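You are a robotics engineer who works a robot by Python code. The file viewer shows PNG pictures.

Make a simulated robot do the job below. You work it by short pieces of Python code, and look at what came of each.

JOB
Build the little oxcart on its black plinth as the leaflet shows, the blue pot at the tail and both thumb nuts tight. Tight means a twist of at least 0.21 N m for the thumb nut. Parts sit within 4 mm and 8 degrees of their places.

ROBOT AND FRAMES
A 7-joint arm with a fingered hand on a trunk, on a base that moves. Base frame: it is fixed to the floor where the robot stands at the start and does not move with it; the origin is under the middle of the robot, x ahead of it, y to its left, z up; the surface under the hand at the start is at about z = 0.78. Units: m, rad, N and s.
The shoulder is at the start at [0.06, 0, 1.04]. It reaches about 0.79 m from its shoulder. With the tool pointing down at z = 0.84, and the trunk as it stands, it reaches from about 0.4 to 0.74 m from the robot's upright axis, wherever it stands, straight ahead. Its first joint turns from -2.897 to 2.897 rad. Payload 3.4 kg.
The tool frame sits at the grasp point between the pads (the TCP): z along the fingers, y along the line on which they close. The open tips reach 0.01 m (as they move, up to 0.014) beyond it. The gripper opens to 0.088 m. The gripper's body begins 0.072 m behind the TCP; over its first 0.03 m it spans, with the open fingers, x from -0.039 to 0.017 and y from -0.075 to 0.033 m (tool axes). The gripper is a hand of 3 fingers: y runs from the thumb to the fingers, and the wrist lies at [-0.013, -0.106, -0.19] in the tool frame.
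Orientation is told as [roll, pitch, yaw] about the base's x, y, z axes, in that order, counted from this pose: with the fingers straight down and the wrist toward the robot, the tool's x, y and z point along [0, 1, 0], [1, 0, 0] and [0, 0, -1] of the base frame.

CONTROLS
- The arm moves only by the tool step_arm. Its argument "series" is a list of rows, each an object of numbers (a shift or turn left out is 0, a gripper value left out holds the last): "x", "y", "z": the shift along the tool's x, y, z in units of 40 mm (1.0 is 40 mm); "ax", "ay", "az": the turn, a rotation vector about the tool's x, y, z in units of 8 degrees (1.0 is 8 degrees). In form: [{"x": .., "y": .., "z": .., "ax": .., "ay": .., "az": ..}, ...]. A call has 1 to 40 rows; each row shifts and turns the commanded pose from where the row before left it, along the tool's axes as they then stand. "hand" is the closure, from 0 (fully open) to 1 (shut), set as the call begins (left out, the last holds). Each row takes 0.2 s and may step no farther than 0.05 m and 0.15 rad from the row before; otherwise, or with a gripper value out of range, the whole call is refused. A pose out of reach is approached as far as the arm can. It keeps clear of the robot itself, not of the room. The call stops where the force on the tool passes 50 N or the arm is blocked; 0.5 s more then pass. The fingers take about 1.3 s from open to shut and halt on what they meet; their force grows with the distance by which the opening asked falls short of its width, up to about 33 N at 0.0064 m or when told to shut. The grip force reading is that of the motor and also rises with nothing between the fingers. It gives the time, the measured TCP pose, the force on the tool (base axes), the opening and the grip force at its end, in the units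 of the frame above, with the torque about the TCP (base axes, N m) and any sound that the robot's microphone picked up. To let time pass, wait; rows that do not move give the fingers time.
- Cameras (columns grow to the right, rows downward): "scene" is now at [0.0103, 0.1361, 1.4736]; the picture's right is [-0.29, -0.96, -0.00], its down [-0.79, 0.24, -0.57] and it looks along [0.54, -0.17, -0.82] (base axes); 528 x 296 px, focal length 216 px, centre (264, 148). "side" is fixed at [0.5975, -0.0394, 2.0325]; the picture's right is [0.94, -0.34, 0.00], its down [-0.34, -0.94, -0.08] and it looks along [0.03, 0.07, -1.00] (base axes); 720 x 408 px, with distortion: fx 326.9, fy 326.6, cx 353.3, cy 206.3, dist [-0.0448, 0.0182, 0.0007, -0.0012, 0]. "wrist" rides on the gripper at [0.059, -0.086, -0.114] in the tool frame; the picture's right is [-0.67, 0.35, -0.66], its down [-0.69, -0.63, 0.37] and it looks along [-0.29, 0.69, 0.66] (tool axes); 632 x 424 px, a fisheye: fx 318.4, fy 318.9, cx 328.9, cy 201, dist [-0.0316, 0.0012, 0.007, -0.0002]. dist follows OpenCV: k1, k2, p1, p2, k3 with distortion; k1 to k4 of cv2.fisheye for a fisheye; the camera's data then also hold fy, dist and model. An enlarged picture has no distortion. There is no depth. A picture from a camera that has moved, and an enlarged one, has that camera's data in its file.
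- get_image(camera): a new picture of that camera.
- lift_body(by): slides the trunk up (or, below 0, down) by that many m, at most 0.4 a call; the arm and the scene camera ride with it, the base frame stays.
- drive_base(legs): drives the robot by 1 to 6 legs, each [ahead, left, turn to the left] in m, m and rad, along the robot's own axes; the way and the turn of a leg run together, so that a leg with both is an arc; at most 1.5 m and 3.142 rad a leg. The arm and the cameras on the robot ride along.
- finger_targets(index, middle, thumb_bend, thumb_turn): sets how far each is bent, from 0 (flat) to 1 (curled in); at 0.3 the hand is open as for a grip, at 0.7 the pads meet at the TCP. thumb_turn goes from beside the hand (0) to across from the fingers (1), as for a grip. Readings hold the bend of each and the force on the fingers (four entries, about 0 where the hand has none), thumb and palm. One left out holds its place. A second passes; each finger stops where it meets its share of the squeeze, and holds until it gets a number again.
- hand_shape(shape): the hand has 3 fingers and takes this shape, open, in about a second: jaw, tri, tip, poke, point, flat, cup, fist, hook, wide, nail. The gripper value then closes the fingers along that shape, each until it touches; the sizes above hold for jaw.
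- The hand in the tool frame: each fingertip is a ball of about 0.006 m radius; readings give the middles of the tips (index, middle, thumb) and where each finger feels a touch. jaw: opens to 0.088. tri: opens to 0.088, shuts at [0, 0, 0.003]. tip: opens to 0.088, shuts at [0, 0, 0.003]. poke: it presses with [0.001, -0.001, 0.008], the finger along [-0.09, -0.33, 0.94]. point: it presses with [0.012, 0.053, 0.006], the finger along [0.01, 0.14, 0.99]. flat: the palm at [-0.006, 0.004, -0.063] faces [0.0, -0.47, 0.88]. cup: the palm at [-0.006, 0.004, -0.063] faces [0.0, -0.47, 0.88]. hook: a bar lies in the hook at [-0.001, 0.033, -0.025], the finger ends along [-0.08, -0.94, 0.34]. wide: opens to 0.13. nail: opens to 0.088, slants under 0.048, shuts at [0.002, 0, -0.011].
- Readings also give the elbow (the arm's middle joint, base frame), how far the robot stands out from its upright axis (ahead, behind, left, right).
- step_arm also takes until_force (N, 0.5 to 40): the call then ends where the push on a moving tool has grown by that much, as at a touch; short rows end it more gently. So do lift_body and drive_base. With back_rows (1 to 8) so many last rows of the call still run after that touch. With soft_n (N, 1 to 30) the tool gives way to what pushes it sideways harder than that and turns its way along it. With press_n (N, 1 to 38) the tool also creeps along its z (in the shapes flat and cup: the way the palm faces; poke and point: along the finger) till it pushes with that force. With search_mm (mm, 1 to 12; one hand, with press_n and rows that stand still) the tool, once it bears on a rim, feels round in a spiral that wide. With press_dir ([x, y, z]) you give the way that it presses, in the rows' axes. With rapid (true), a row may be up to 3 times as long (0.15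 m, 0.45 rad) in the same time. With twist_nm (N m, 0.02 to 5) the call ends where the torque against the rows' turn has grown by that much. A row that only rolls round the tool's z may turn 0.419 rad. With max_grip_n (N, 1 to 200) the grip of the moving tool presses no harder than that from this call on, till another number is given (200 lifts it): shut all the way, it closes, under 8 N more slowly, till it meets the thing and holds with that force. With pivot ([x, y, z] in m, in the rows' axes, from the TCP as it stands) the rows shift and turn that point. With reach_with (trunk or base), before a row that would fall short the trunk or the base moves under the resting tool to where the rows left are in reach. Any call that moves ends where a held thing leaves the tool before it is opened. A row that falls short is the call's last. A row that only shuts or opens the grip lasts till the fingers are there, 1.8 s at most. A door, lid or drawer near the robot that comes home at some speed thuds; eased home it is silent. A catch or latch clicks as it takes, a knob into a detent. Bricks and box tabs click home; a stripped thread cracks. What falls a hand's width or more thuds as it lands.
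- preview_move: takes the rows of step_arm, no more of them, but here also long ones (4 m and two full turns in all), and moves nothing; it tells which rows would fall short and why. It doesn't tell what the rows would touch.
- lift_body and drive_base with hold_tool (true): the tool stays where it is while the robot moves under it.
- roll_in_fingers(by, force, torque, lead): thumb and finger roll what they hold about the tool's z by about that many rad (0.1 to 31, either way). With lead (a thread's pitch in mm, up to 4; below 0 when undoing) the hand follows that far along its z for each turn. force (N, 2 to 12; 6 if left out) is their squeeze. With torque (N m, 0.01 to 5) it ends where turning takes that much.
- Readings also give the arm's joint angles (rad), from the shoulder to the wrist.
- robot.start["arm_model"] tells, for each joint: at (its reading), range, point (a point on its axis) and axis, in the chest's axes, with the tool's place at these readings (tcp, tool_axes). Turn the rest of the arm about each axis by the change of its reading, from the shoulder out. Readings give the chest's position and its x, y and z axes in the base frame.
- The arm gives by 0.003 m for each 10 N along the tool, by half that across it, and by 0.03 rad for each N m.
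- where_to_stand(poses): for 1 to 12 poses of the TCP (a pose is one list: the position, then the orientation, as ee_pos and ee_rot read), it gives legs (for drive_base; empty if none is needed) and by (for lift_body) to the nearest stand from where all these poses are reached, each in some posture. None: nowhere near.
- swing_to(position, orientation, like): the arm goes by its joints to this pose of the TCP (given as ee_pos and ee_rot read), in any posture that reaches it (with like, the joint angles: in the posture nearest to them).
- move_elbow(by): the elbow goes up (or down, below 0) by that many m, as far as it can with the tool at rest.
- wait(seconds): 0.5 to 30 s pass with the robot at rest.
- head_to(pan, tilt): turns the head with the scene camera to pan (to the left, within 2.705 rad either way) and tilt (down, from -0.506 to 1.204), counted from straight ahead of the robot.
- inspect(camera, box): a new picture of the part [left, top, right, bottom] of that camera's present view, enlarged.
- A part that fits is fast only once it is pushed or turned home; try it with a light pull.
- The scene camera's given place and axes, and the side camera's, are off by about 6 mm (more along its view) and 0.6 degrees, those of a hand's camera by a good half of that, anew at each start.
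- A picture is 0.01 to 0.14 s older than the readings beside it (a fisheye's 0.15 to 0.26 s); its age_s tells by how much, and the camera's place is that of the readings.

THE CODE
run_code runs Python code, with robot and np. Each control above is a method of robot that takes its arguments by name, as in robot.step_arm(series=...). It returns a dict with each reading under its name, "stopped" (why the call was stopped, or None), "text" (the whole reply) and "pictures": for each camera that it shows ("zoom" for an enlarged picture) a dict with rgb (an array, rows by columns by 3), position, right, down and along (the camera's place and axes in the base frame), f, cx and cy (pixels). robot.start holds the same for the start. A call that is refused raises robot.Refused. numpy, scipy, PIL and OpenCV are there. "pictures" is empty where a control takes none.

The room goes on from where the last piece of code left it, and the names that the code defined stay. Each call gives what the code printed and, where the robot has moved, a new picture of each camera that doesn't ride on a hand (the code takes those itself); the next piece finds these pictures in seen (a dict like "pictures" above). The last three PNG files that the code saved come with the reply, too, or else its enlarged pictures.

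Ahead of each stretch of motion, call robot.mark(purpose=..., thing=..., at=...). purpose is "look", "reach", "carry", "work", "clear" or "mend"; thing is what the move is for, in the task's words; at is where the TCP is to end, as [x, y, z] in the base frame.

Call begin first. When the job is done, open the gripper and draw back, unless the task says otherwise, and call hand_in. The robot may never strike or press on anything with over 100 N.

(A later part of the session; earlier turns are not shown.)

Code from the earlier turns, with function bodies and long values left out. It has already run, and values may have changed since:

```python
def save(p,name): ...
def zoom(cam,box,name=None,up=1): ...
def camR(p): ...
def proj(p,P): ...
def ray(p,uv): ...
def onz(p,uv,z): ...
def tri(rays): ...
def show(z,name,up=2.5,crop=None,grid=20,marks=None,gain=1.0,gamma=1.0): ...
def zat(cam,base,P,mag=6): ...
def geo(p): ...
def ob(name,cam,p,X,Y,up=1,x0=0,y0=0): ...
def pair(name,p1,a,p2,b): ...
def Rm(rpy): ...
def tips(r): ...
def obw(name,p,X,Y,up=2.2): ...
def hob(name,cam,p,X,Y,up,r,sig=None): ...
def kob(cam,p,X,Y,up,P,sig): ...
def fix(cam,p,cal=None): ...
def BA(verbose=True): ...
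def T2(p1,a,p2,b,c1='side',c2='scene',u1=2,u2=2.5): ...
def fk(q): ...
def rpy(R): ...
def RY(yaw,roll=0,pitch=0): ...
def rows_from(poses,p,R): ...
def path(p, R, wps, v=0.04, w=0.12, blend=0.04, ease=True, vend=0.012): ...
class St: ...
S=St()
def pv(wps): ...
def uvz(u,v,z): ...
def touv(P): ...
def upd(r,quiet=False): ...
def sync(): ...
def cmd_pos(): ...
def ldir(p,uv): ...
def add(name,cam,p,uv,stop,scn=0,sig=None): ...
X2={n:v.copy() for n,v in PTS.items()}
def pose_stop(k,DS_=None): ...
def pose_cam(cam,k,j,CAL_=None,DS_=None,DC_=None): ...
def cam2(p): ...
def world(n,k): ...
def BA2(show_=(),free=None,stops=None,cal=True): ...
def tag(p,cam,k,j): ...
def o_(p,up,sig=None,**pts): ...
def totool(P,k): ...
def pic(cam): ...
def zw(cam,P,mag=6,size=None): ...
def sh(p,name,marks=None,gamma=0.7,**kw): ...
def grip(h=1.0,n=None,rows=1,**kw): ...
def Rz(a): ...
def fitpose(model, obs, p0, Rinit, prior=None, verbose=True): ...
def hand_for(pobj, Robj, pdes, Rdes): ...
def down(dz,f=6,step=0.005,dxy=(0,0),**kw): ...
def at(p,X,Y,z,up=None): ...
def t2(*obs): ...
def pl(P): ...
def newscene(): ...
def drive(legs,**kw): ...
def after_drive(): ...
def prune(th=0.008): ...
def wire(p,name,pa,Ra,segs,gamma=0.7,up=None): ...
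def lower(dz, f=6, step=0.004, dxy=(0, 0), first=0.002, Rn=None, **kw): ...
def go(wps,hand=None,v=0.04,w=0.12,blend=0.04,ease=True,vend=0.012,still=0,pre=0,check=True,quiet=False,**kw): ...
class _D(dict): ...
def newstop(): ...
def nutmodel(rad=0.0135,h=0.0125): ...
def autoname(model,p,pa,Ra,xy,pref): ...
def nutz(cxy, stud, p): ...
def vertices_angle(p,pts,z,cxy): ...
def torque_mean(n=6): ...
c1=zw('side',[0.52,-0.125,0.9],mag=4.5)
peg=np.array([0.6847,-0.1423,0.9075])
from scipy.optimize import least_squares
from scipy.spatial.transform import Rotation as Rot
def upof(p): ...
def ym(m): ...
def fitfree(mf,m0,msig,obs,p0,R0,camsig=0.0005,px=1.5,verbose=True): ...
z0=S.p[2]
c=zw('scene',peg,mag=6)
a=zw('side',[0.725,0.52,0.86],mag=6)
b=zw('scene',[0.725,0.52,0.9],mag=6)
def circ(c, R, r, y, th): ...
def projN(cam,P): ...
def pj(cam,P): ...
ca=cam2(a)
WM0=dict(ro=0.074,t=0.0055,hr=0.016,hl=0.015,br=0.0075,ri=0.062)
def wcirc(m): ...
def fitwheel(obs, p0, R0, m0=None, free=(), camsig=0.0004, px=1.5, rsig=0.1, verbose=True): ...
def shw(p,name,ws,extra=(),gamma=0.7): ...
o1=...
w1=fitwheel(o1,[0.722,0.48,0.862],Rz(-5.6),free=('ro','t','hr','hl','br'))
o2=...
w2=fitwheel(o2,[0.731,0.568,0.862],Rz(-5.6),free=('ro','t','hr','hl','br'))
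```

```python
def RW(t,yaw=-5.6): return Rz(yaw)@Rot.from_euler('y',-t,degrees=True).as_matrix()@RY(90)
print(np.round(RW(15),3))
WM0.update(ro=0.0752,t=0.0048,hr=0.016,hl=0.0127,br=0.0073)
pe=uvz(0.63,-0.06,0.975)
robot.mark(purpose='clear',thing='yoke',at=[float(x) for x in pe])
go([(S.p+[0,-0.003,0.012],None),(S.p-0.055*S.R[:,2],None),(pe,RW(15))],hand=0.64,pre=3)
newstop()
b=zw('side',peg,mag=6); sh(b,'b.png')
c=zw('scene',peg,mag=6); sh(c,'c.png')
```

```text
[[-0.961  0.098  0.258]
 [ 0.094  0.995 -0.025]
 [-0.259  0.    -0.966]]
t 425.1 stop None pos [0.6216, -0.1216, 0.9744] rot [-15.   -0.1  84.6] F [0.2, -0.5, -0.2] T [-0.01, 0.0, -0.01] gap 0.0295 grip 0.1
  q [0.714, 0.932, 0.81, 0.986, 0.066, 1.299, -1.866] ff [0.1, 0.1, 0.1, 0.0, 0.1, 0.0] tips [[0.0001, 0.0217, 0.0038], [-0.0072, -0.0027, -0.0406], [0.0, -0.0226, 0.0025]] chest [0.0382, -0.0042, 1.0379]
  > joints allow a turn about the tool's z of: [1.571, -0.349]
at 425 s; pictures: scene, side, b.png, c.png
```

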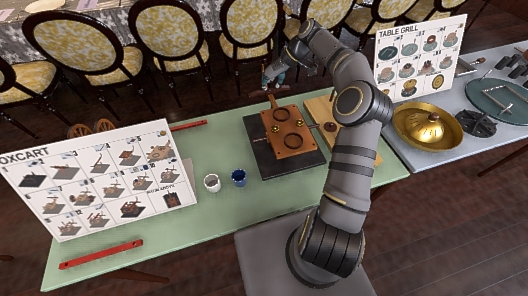

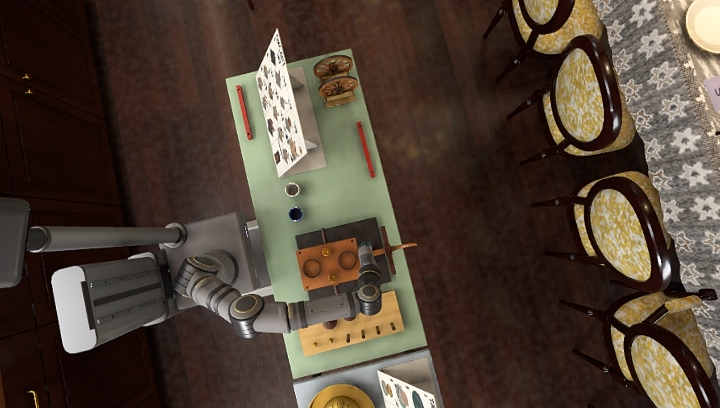

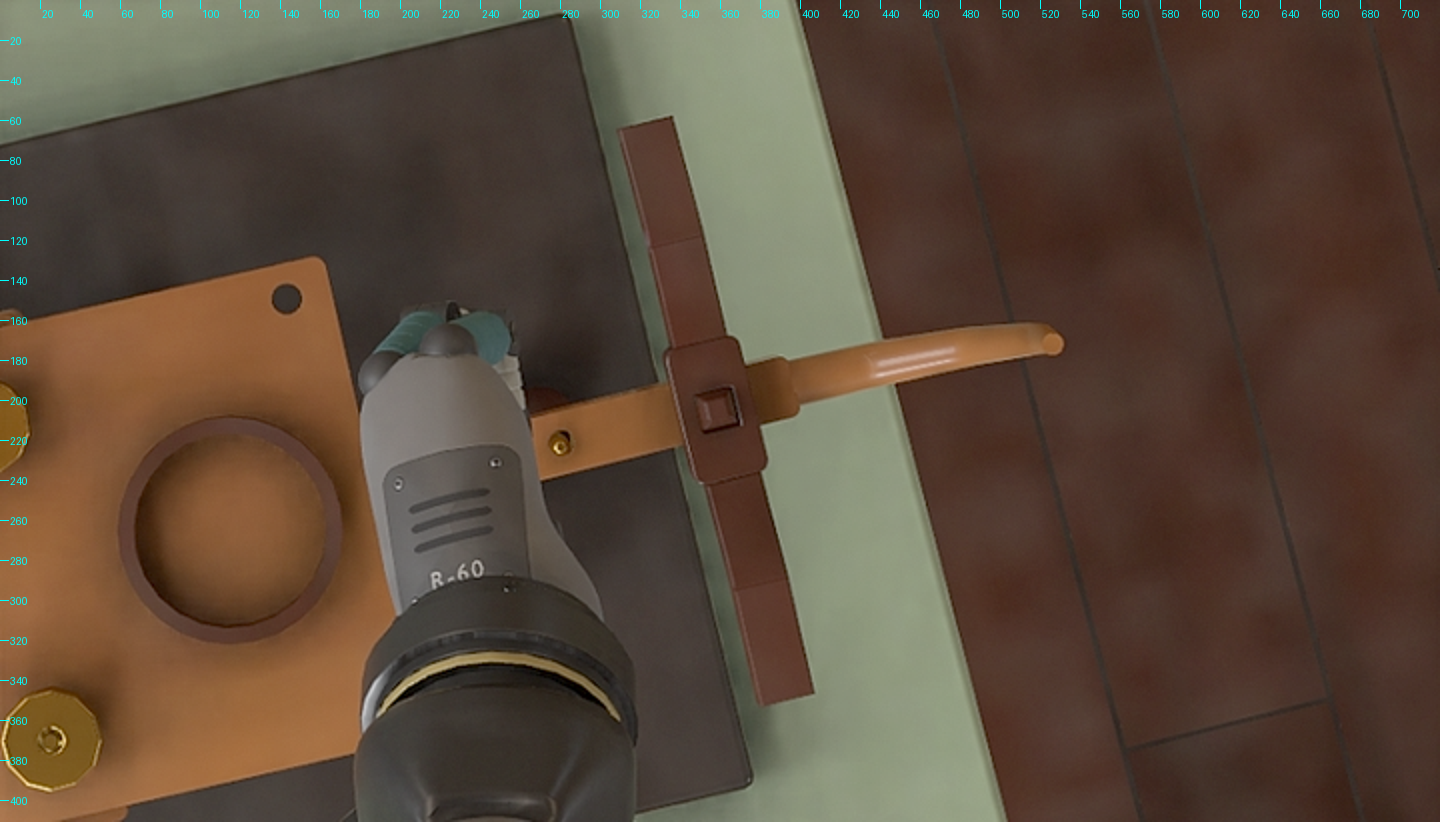

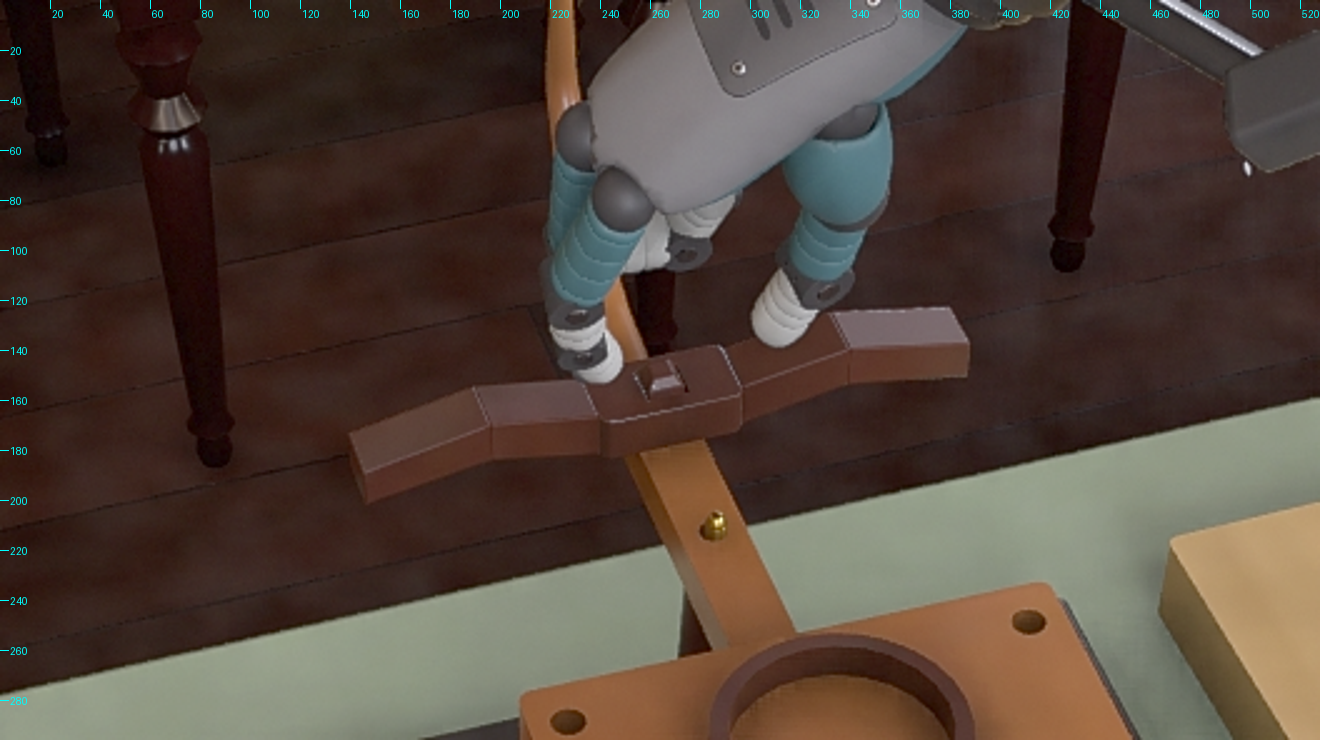

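```python
WR=np.array([-0.0127,-0.106,-0.19])
RG=0.0715   # TCP radius on the wheel (ball centres 3 mm further in)
def wtcp(c,t,yaw=-5.6,r=RG): R=RW(t,yaw); return np.array(c)-r*R[:,2],R
axL=np.array([0.4815,-0.121,0.876]); VA=Rz(-6.65)[:,1]
for bv in (0.32,0.35,0.38):
    shd=uvz(0.0995,bv,1.11); out=[]
    for c,t in ((w1[0],12),(w1[0],15),(w2[0],15),(w2[0],20),(axL+0.088*VA,15),(axL+0.088*VA,25),(axL+0.088*VA,30)):
        p,R=wtcp(c,t); out.append(round(float(np.linalg.norm(p+R@WR-shd)),3))
    print(bv,out)
print(S.r['robot x, y, heading'],S.r['trunk travel left (down, up)'],S.r['stands out'],touv(S.r['chest position']))
```

```text
0.32 [0.544, 0.531, 0.554, 0.534, 0.533, 0.506, 0.494]
0.35 [0.538, 0.525, 0.544, 0.523, 0.556, 0.531, 0.519]
0.38 [0.534, 0.521, 0.536, 0.514, 0.58, 0.556, 0.545]
[0.0355, -0.0021, -0.097] [-0.512, 0.078] [0.61, 0.272, 0.255, 0.259] [ 0.0384 -0.0005  1.0379]
at 425 s; pictures: none, as the robot has not moved
```

```python
pg,Rg=wtcp(w1[0]+[0,0,0.001],17)
robot.mark(purpose='reach',thing='wheel',at=[float(x) for x in pg])
upd(robot.lift_body(by=0.07),quiet=True)
upd(robot.hand_shape(shape='jaw'),quiet=True)
drive([[0,0.35,0]])
print(S.p,np.degrees(rpy(S.R)),S.r['robot x, y, heading'],touv(S.r['chest position']),S.r['elbow'])
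newstop()
a=zw('side',[0.725,0.52,0.86],mag=6); 
b=zw('scene',[0.725,0.52,0.9],mag=6); shw(b,'b.png',[w1,w2])
c=zw('scene',[0.49,-0.08,0.88],mag=6); sh(c,'c.png',marks=[X2[k] for k in ['dNL','dNR','dFL','dFR','dhL','dhR','dpeg']])
```

```text
t 430.2 stop None pos [0.6554, 0.2302, 1.0434] rot [-15.   -0.1  84.6] F [0.4, 0.0, 0.0] T [-0.03, 0.01, 0.01] gap 0.0833 grip 0.0
  q [0.716, 0.934, 0.815, 0.986, 0.063, 1.297, -1.864] ff [0.1, 0.0, 0.0, 0.0, 0.0, 0.1] tips [[0.005, 0.0496, 0.0017], [-0.0093, 0.0501, 0.003], [0.0005, -0.0502, -0.0001]] chest [0.0728, 0.3476, 1.1093]
[0.0735, 0.3477, -0.1]
cmd [0.6562 0.2299 1.0441] [-15.0105  -0.1394  84.5579]
[0.6562 0.2299 1.0441] [-15.0105  -0.1394  84.5579] [0.0735, 0.3477, -0.1] [0.0385 0.353  1.1093] [0.3049, 0.195, 1.2459]
at 430 s; pictures: scene, side, b.png, c.png
```

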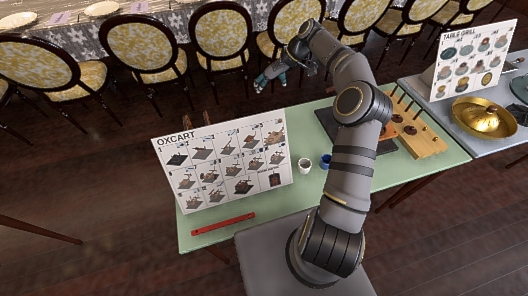

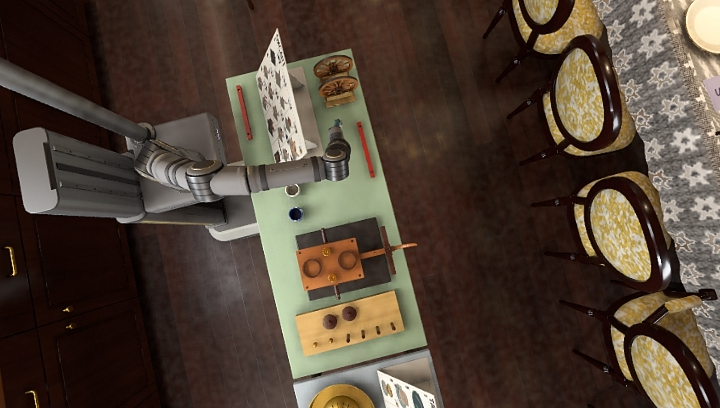

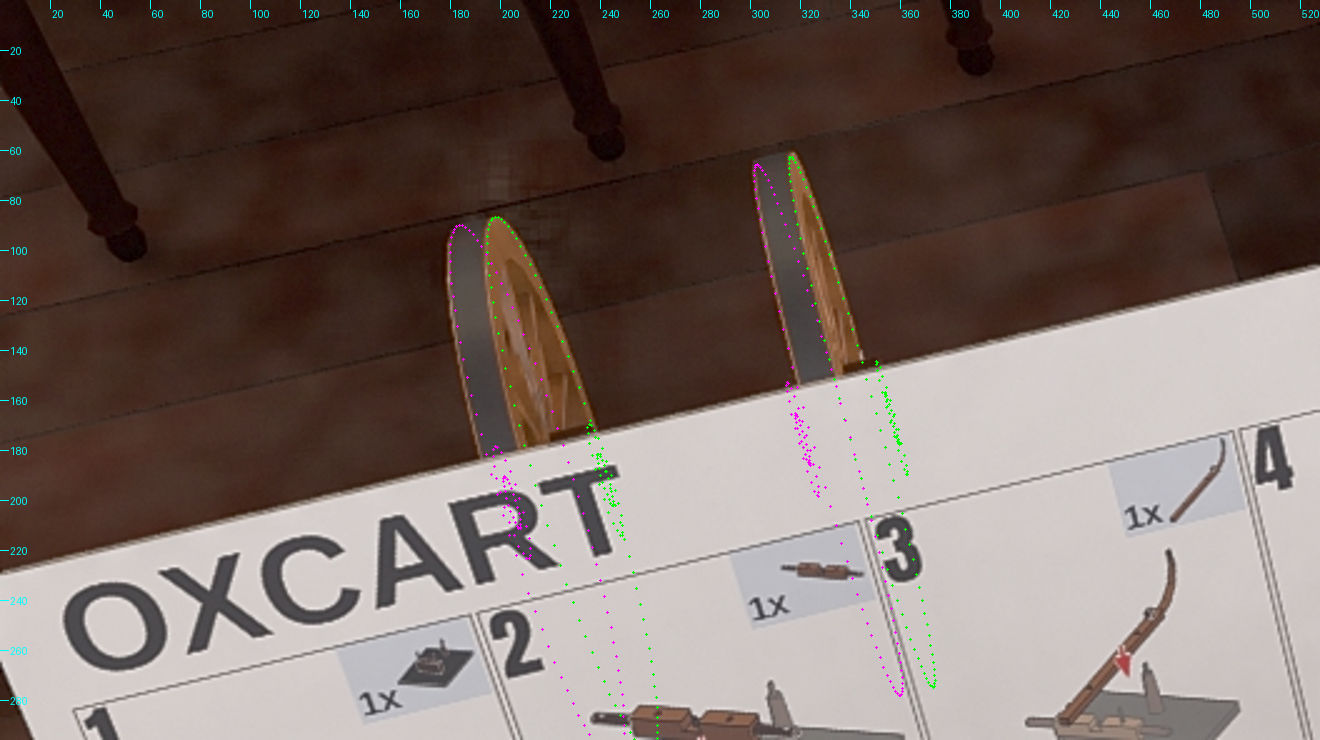

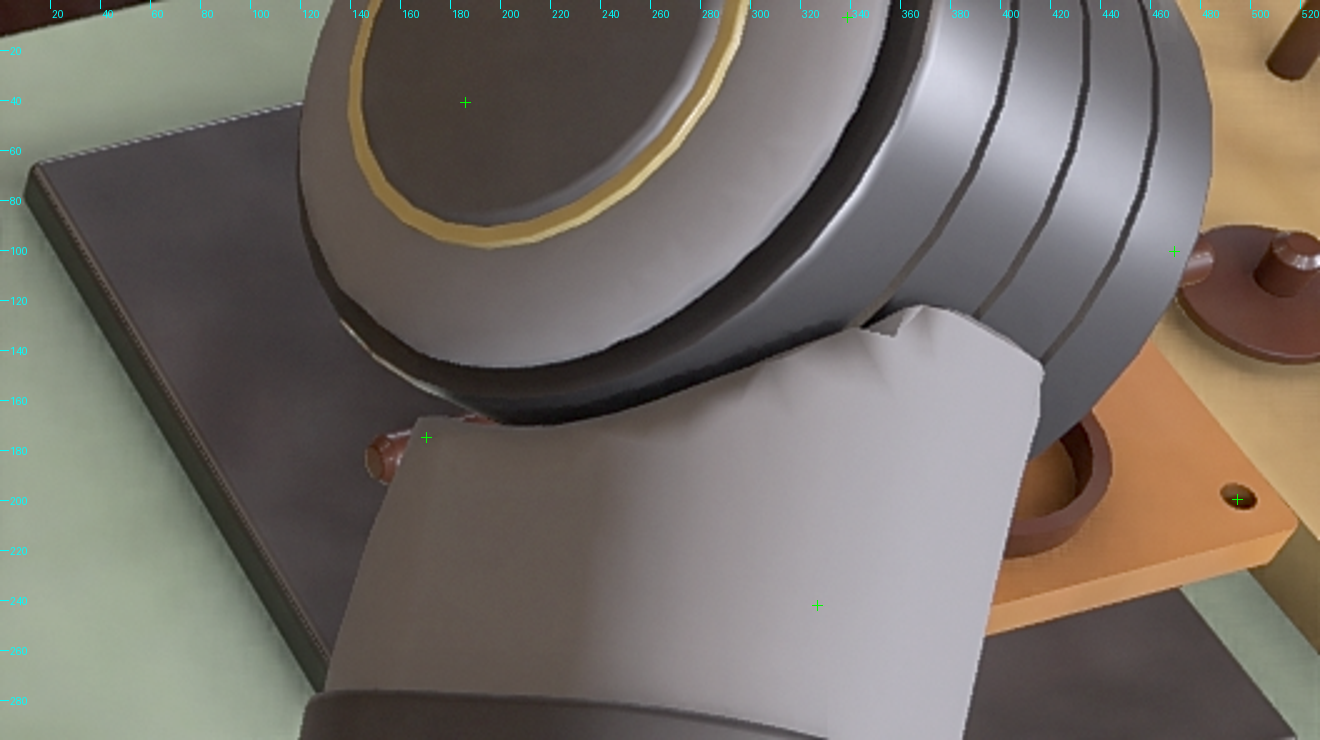

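```python
pg,Rg=wtcp(w1[0]+[0,0,0.001],13)
hov=pg+[0,0,0.028]
wps=[(uvz(0.655,0.47,1.01),Rg),(hov+[0,0,0.015],Rg),(hov,Rg)]
go(wps,hand=0.6)
newstop()
print(touv(S.r['elbow']))
a=zw('wrist',pg+[0,0,-0.02],size=300); shw(a,'a.png',[w1,w2])
b=zw('scene',pg,mag=4); shw(b,'b.png',[w1])
c=zw('side',pg+[-0.05,-0.03,0.05],mag=4); sh(c,'c.png')
```

```text
t 433.0 stop None pos [0.7085, 0.4811, 0.9585] rot [-13.    0.2  84.6] F [-0.4, -0.5, 1.1] T [0.0, 0.0, 0.02] gap 0.036 grip 0.0
  q [0.178, 1.079, 0.726, 0.981, -0.016, 0.901, -1.525] ff [0.1, 0.1, 0.0, 0.0, 0.1, 0.1] tips [[0.0053, 0.0246, 0.0035], [-0.0086, 0.0241, 0.0033], [0.0006, -0.0247, 0.0016]] chest [0.073, 0.3478, 1.1093]
  > joints allow a turn about the tool's z of: [2.967, -0.349]
[0.341  0.3313 1.2094]
at 433 s; pictures: scene, side, a.png, b.png, c.png
```

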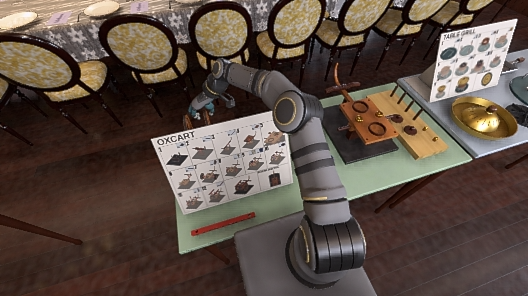

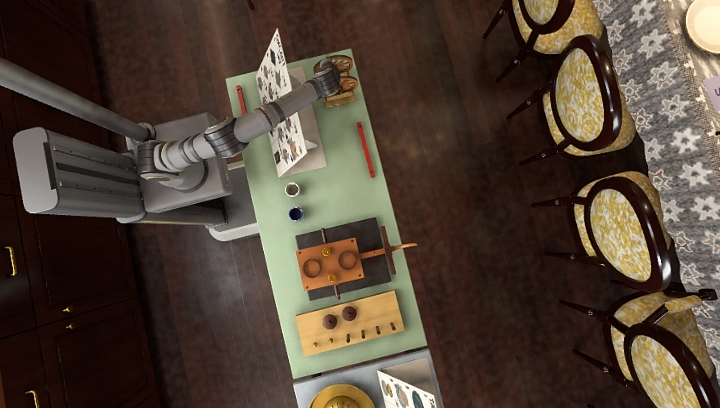

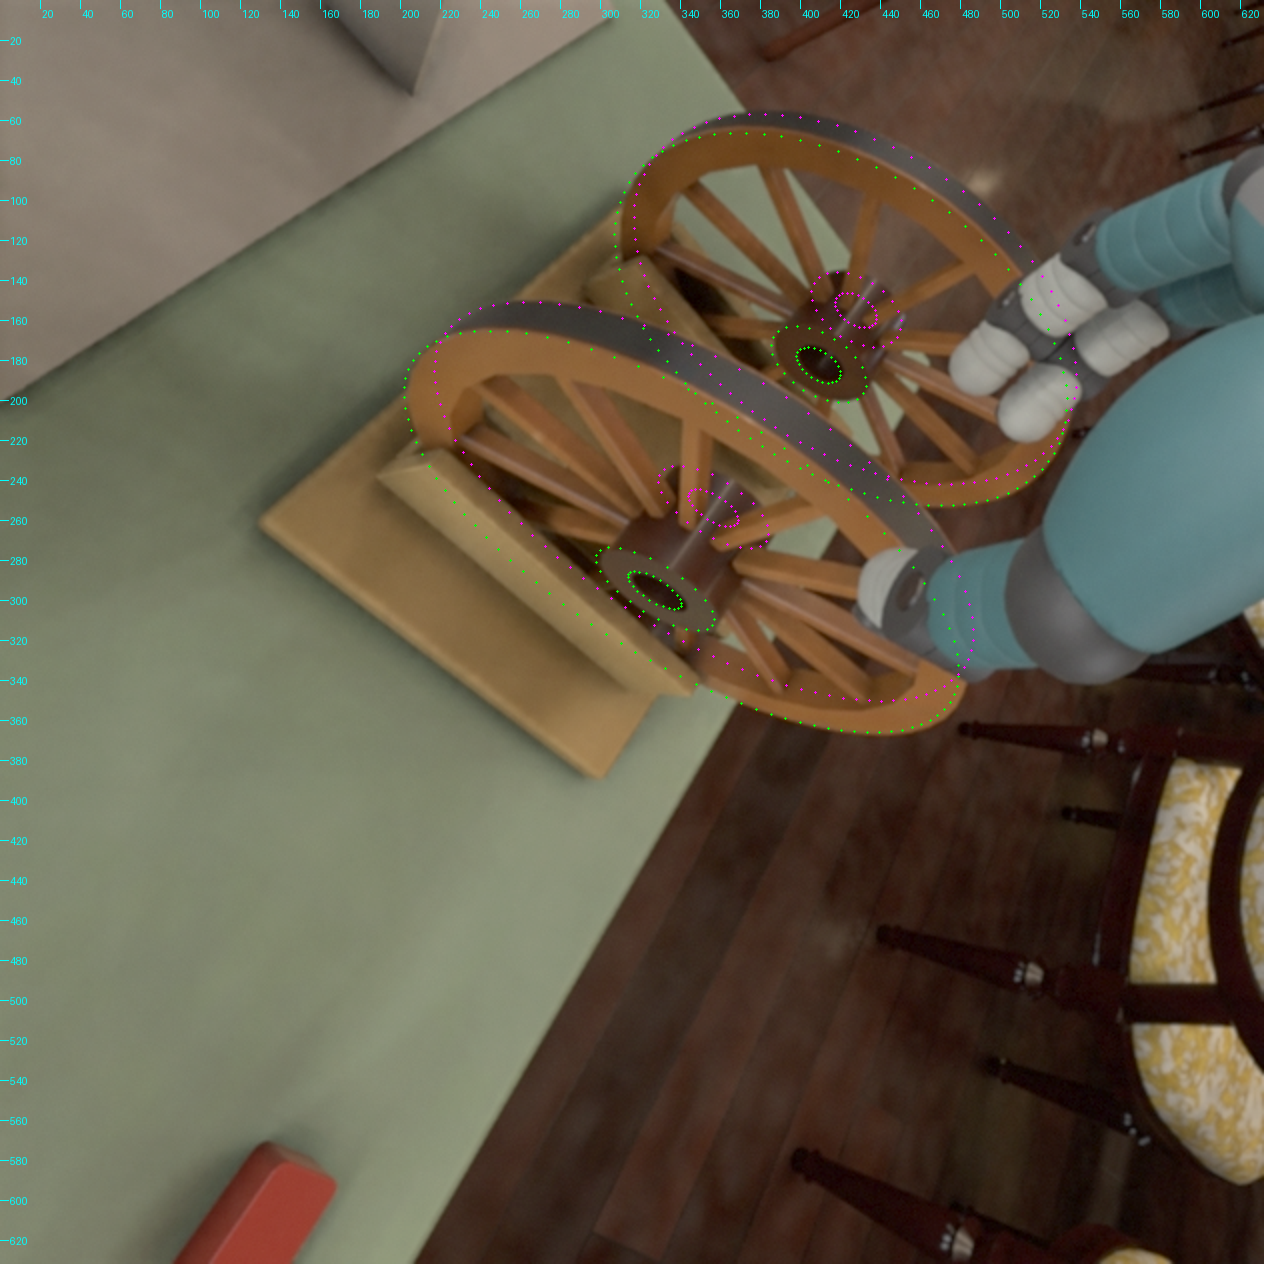

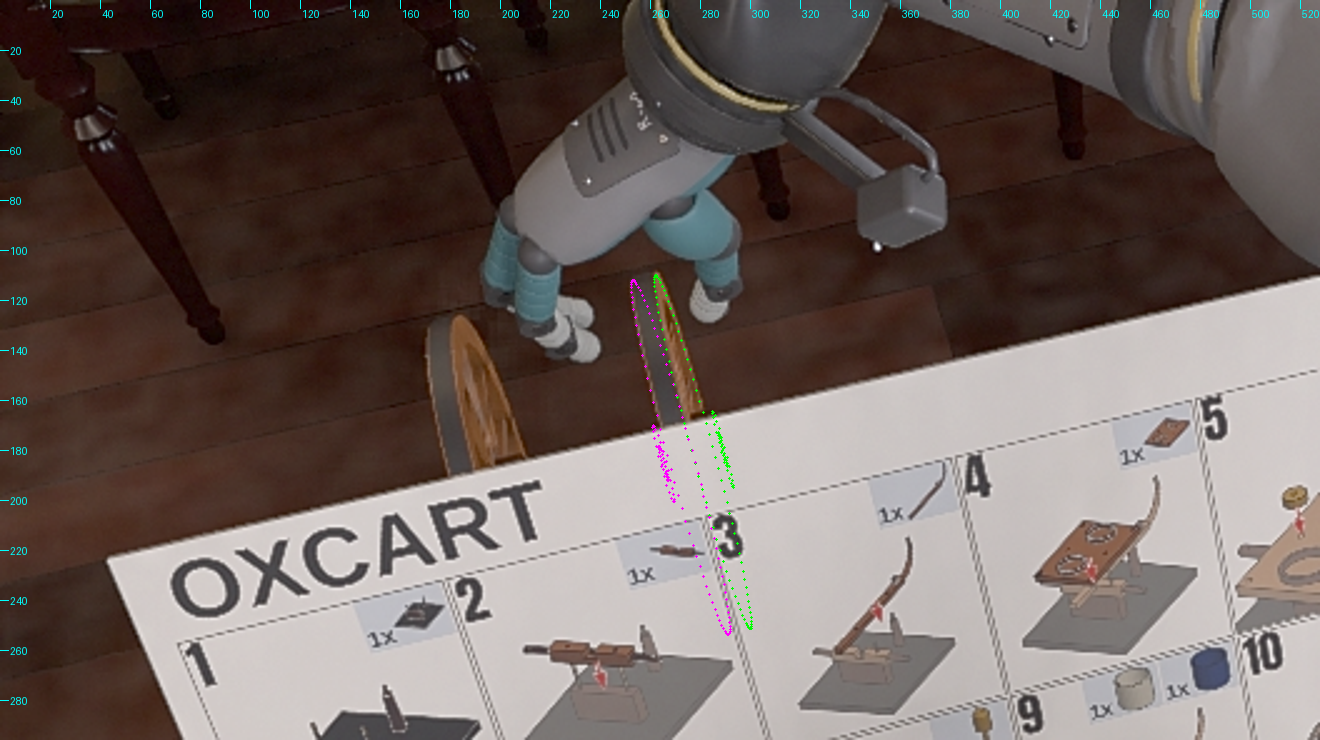

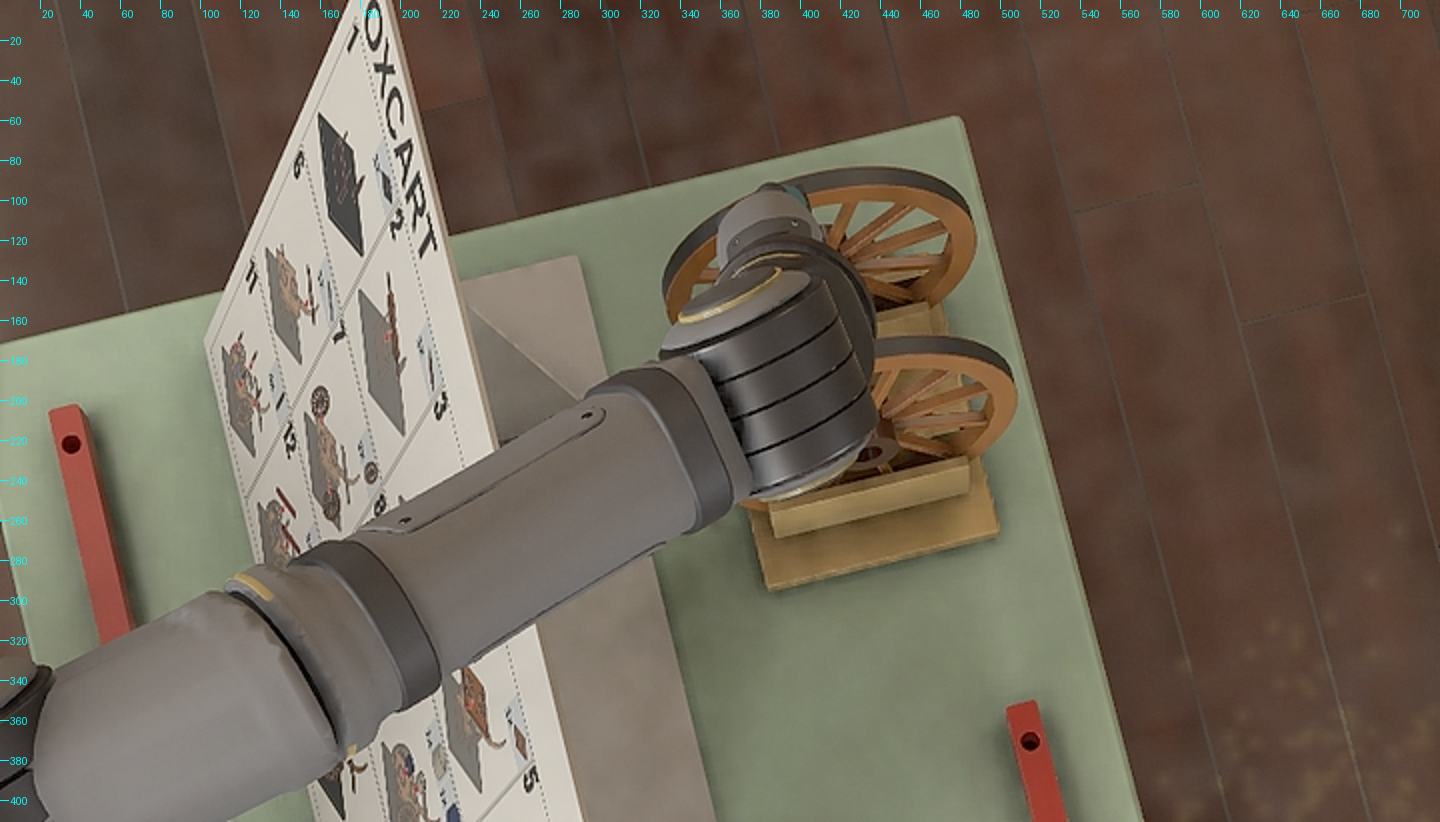

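```python
cs=zw('scene',[0.49,-0.05,0.88],mag=6); sh(cs,'c.png',marks=[X2[k] for k in ['dNL','dNR','dFL','dFR','dhL','dhR']]+[axL+0.128*VA])
go([(pg,Rg)],v=0.02,quiet=True)
grip(1.0,20,rows=3)
newstop()
a=zw('wrist',pg+[0,0,-0.04],size=300); shw(a,'a.png',[w1])
b=zw('scene',pg,mag=6); shw(b,'b.png',[w1])
```

```text
t 435.7 stop None pos [0.7091, 0.4801, 0.9311] rot [-13.    0.2  84.6] F [0.2, 0.3, 0.1] T [-0.01, -0.02, 0.03] gap 0.0056 grip 20.1
  q [0.18, 1.127, 0.719, 0.99, -0.019, 0.857, -1.555] ff [10.6, 6.2, 0.0, 0.0, 16.7, 0.0] tips [[0.0042, 0.0074, 0.002], [-0.0089, 0.0069, 0.003], [0.0003, -0.0098, 0.0019]] chest [0.0731, 0.3478, 1.1093]
  > mean force: [-0.03, 0.15, 0.08]
  > touch: [[0.0048, 0.0028, 0.0029], [-0.0093, 0.0026, 0.0028], [-0.0004, -0.0073, 0.002]]
  > joints allow a turn about the tool's z of: [2.967, -0.349]
at 436 s; pictures: scene, side, c.png, a.png, b.png
```

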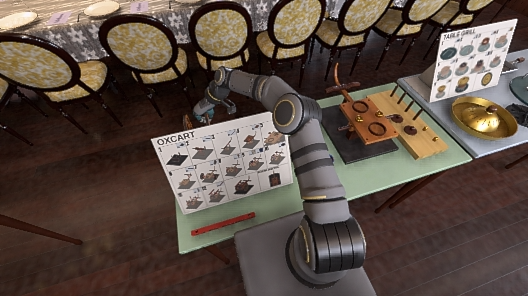

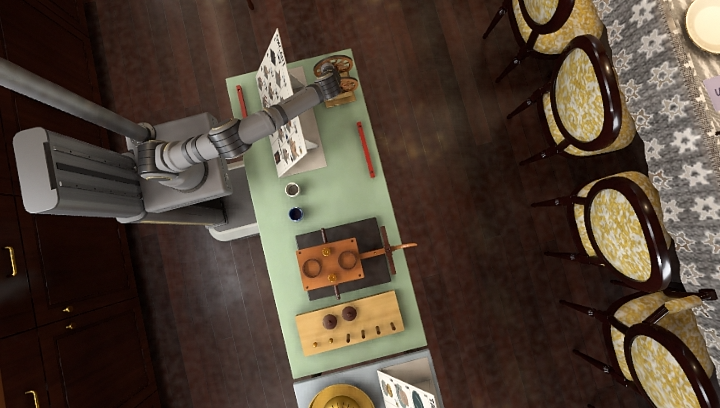

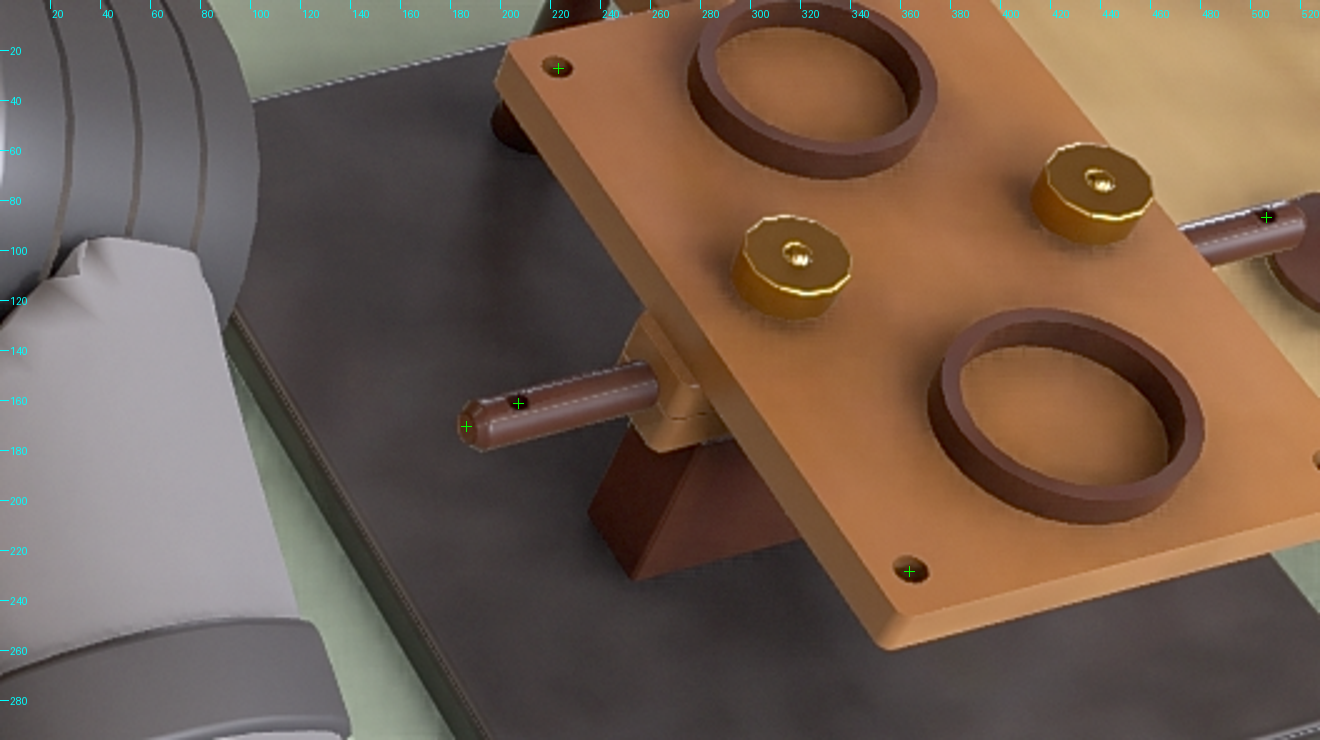

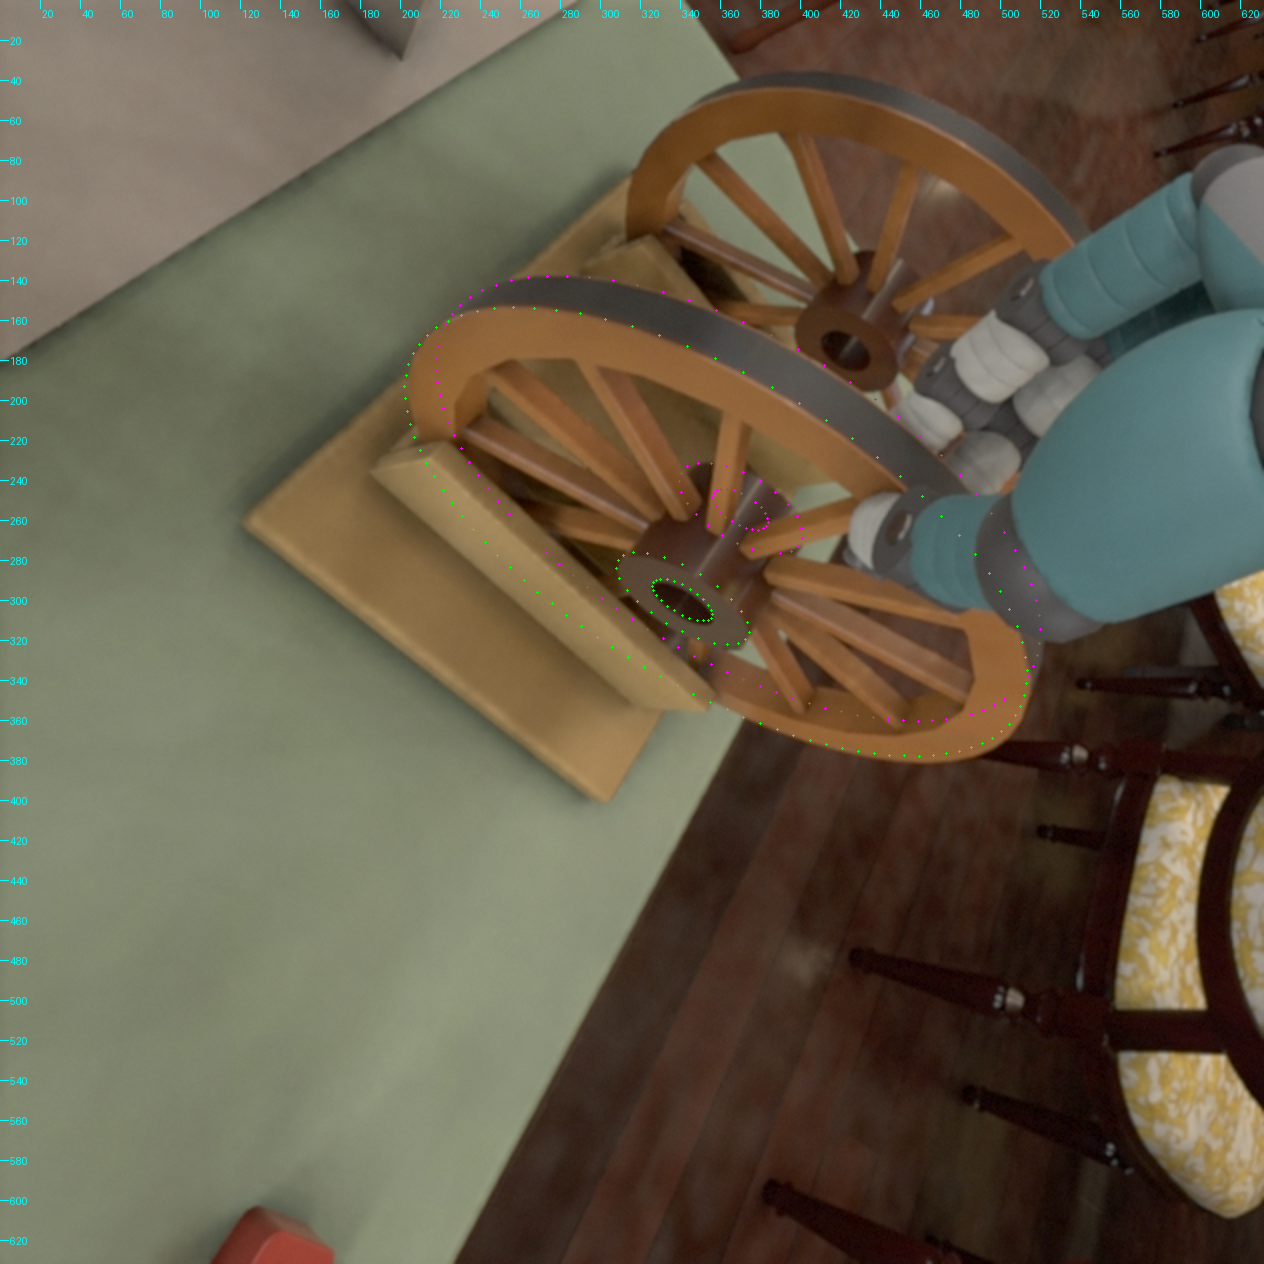

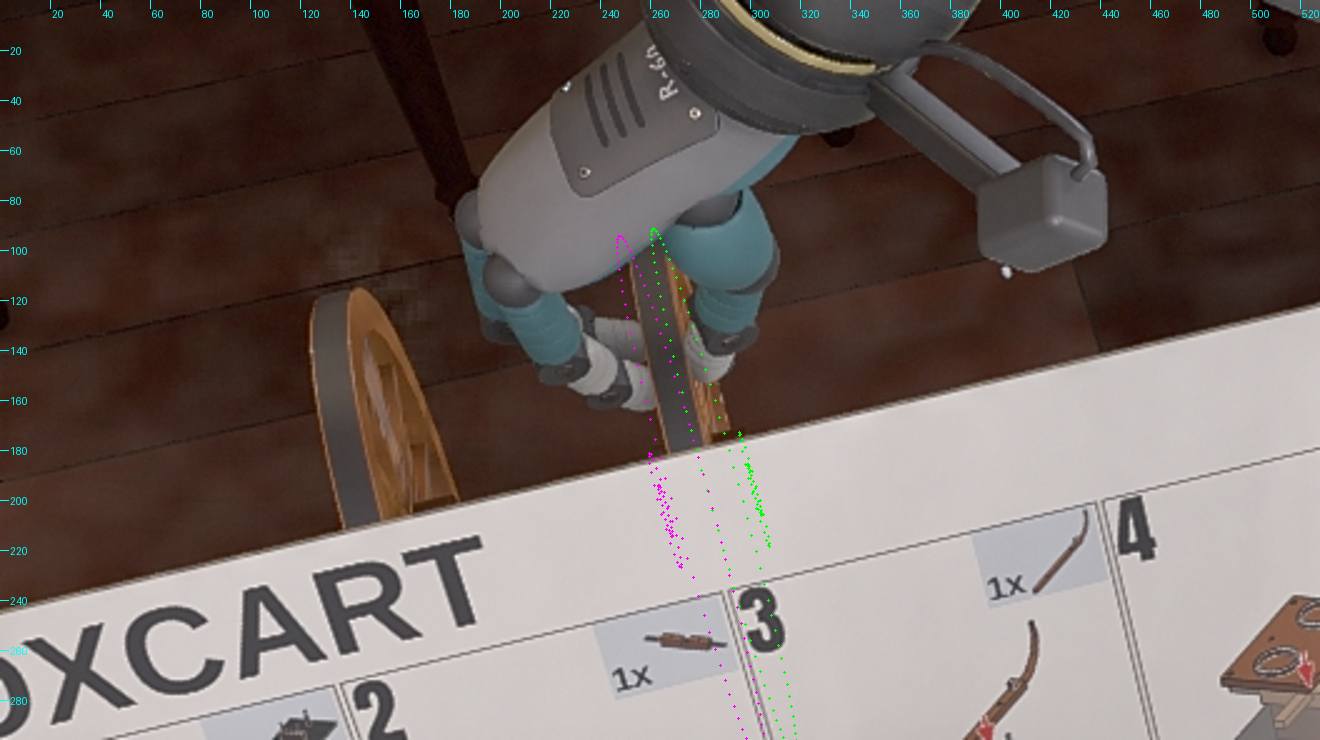

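```python
print('axle end',t2((cs,468,426),(c1,554,110)))
wl=np.array([0,-0.0018,0.0715])
def hw(c,R): return (np.array(c)-R@wl,R)
Ra=RW(22,-6.65)
pre=axL+0.154*VA
wps=[(S.p+[0,0,0.056],None),hw(uvz(0.672,0.27,0.918),RW(13)),hw(pre+[0.02,0.02,0.035],Ra),hw(pre,Ra)]
robot.mark(purpose='carry',thing='wheel',at=[float(x) for x in hw(axL+0.09*VA,Ra)[0]])
go(wps,v=0.035)
newstop()
a=zw('wrist',pre+[0,0,0.0],size=300); shw(a,'a.png',[(pre,Rz(-6.65),WM0)],[axL+0.128*VA])
b=zw('side',pre+[0,-0.02,0.0],mag=6); shw(b,'b.png',[(pre,Rz(-6.65),WM0)],[axL+0.128*VA])
c=zw('scene',pre,mag=6); shw(c,'c.png',[(pre,Rz(-6.65),WM0)],[axL+0.128*VA])
```

```text
axle end (array([0.4962, 0.0054, 0.876 ]), [np.float64(0.00029724621815001696), np.float64(0.0002972462181499632)])
t 441.0 stop None pos [0.4718, 0.0361, 0.9421] rot [-21.8  -0.1  83.5] F [0.0, 0.3, -1.4] T [0.02, 0.01, -0.01] gap 0.0034 grip 20.2
  q [1.4, 0.958, 0.805, 1.382, 0.068, 1.241, -2.489] ff [12.1, 6.2, 0.0, 0.0, 18.2, 0.0] tips [[0.0042, 0.0074, 0.002], [-0.0078, 0.0069, 0.0029], [0.0009, -0.0103, 0.001]] chest [0.0733, 0.3465, 1.1096]
  > touch: [[0.0051, 0.0039, 0.0031], [-0.0082, 0.0029, 0.0035], [0.0011, -0.0067, 0.0024]]
  > joints allow a turn about the tool's z of: [6.283, -1.396]
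at 441 s; pictures: scene, side, a.png, b.png, c.png
```

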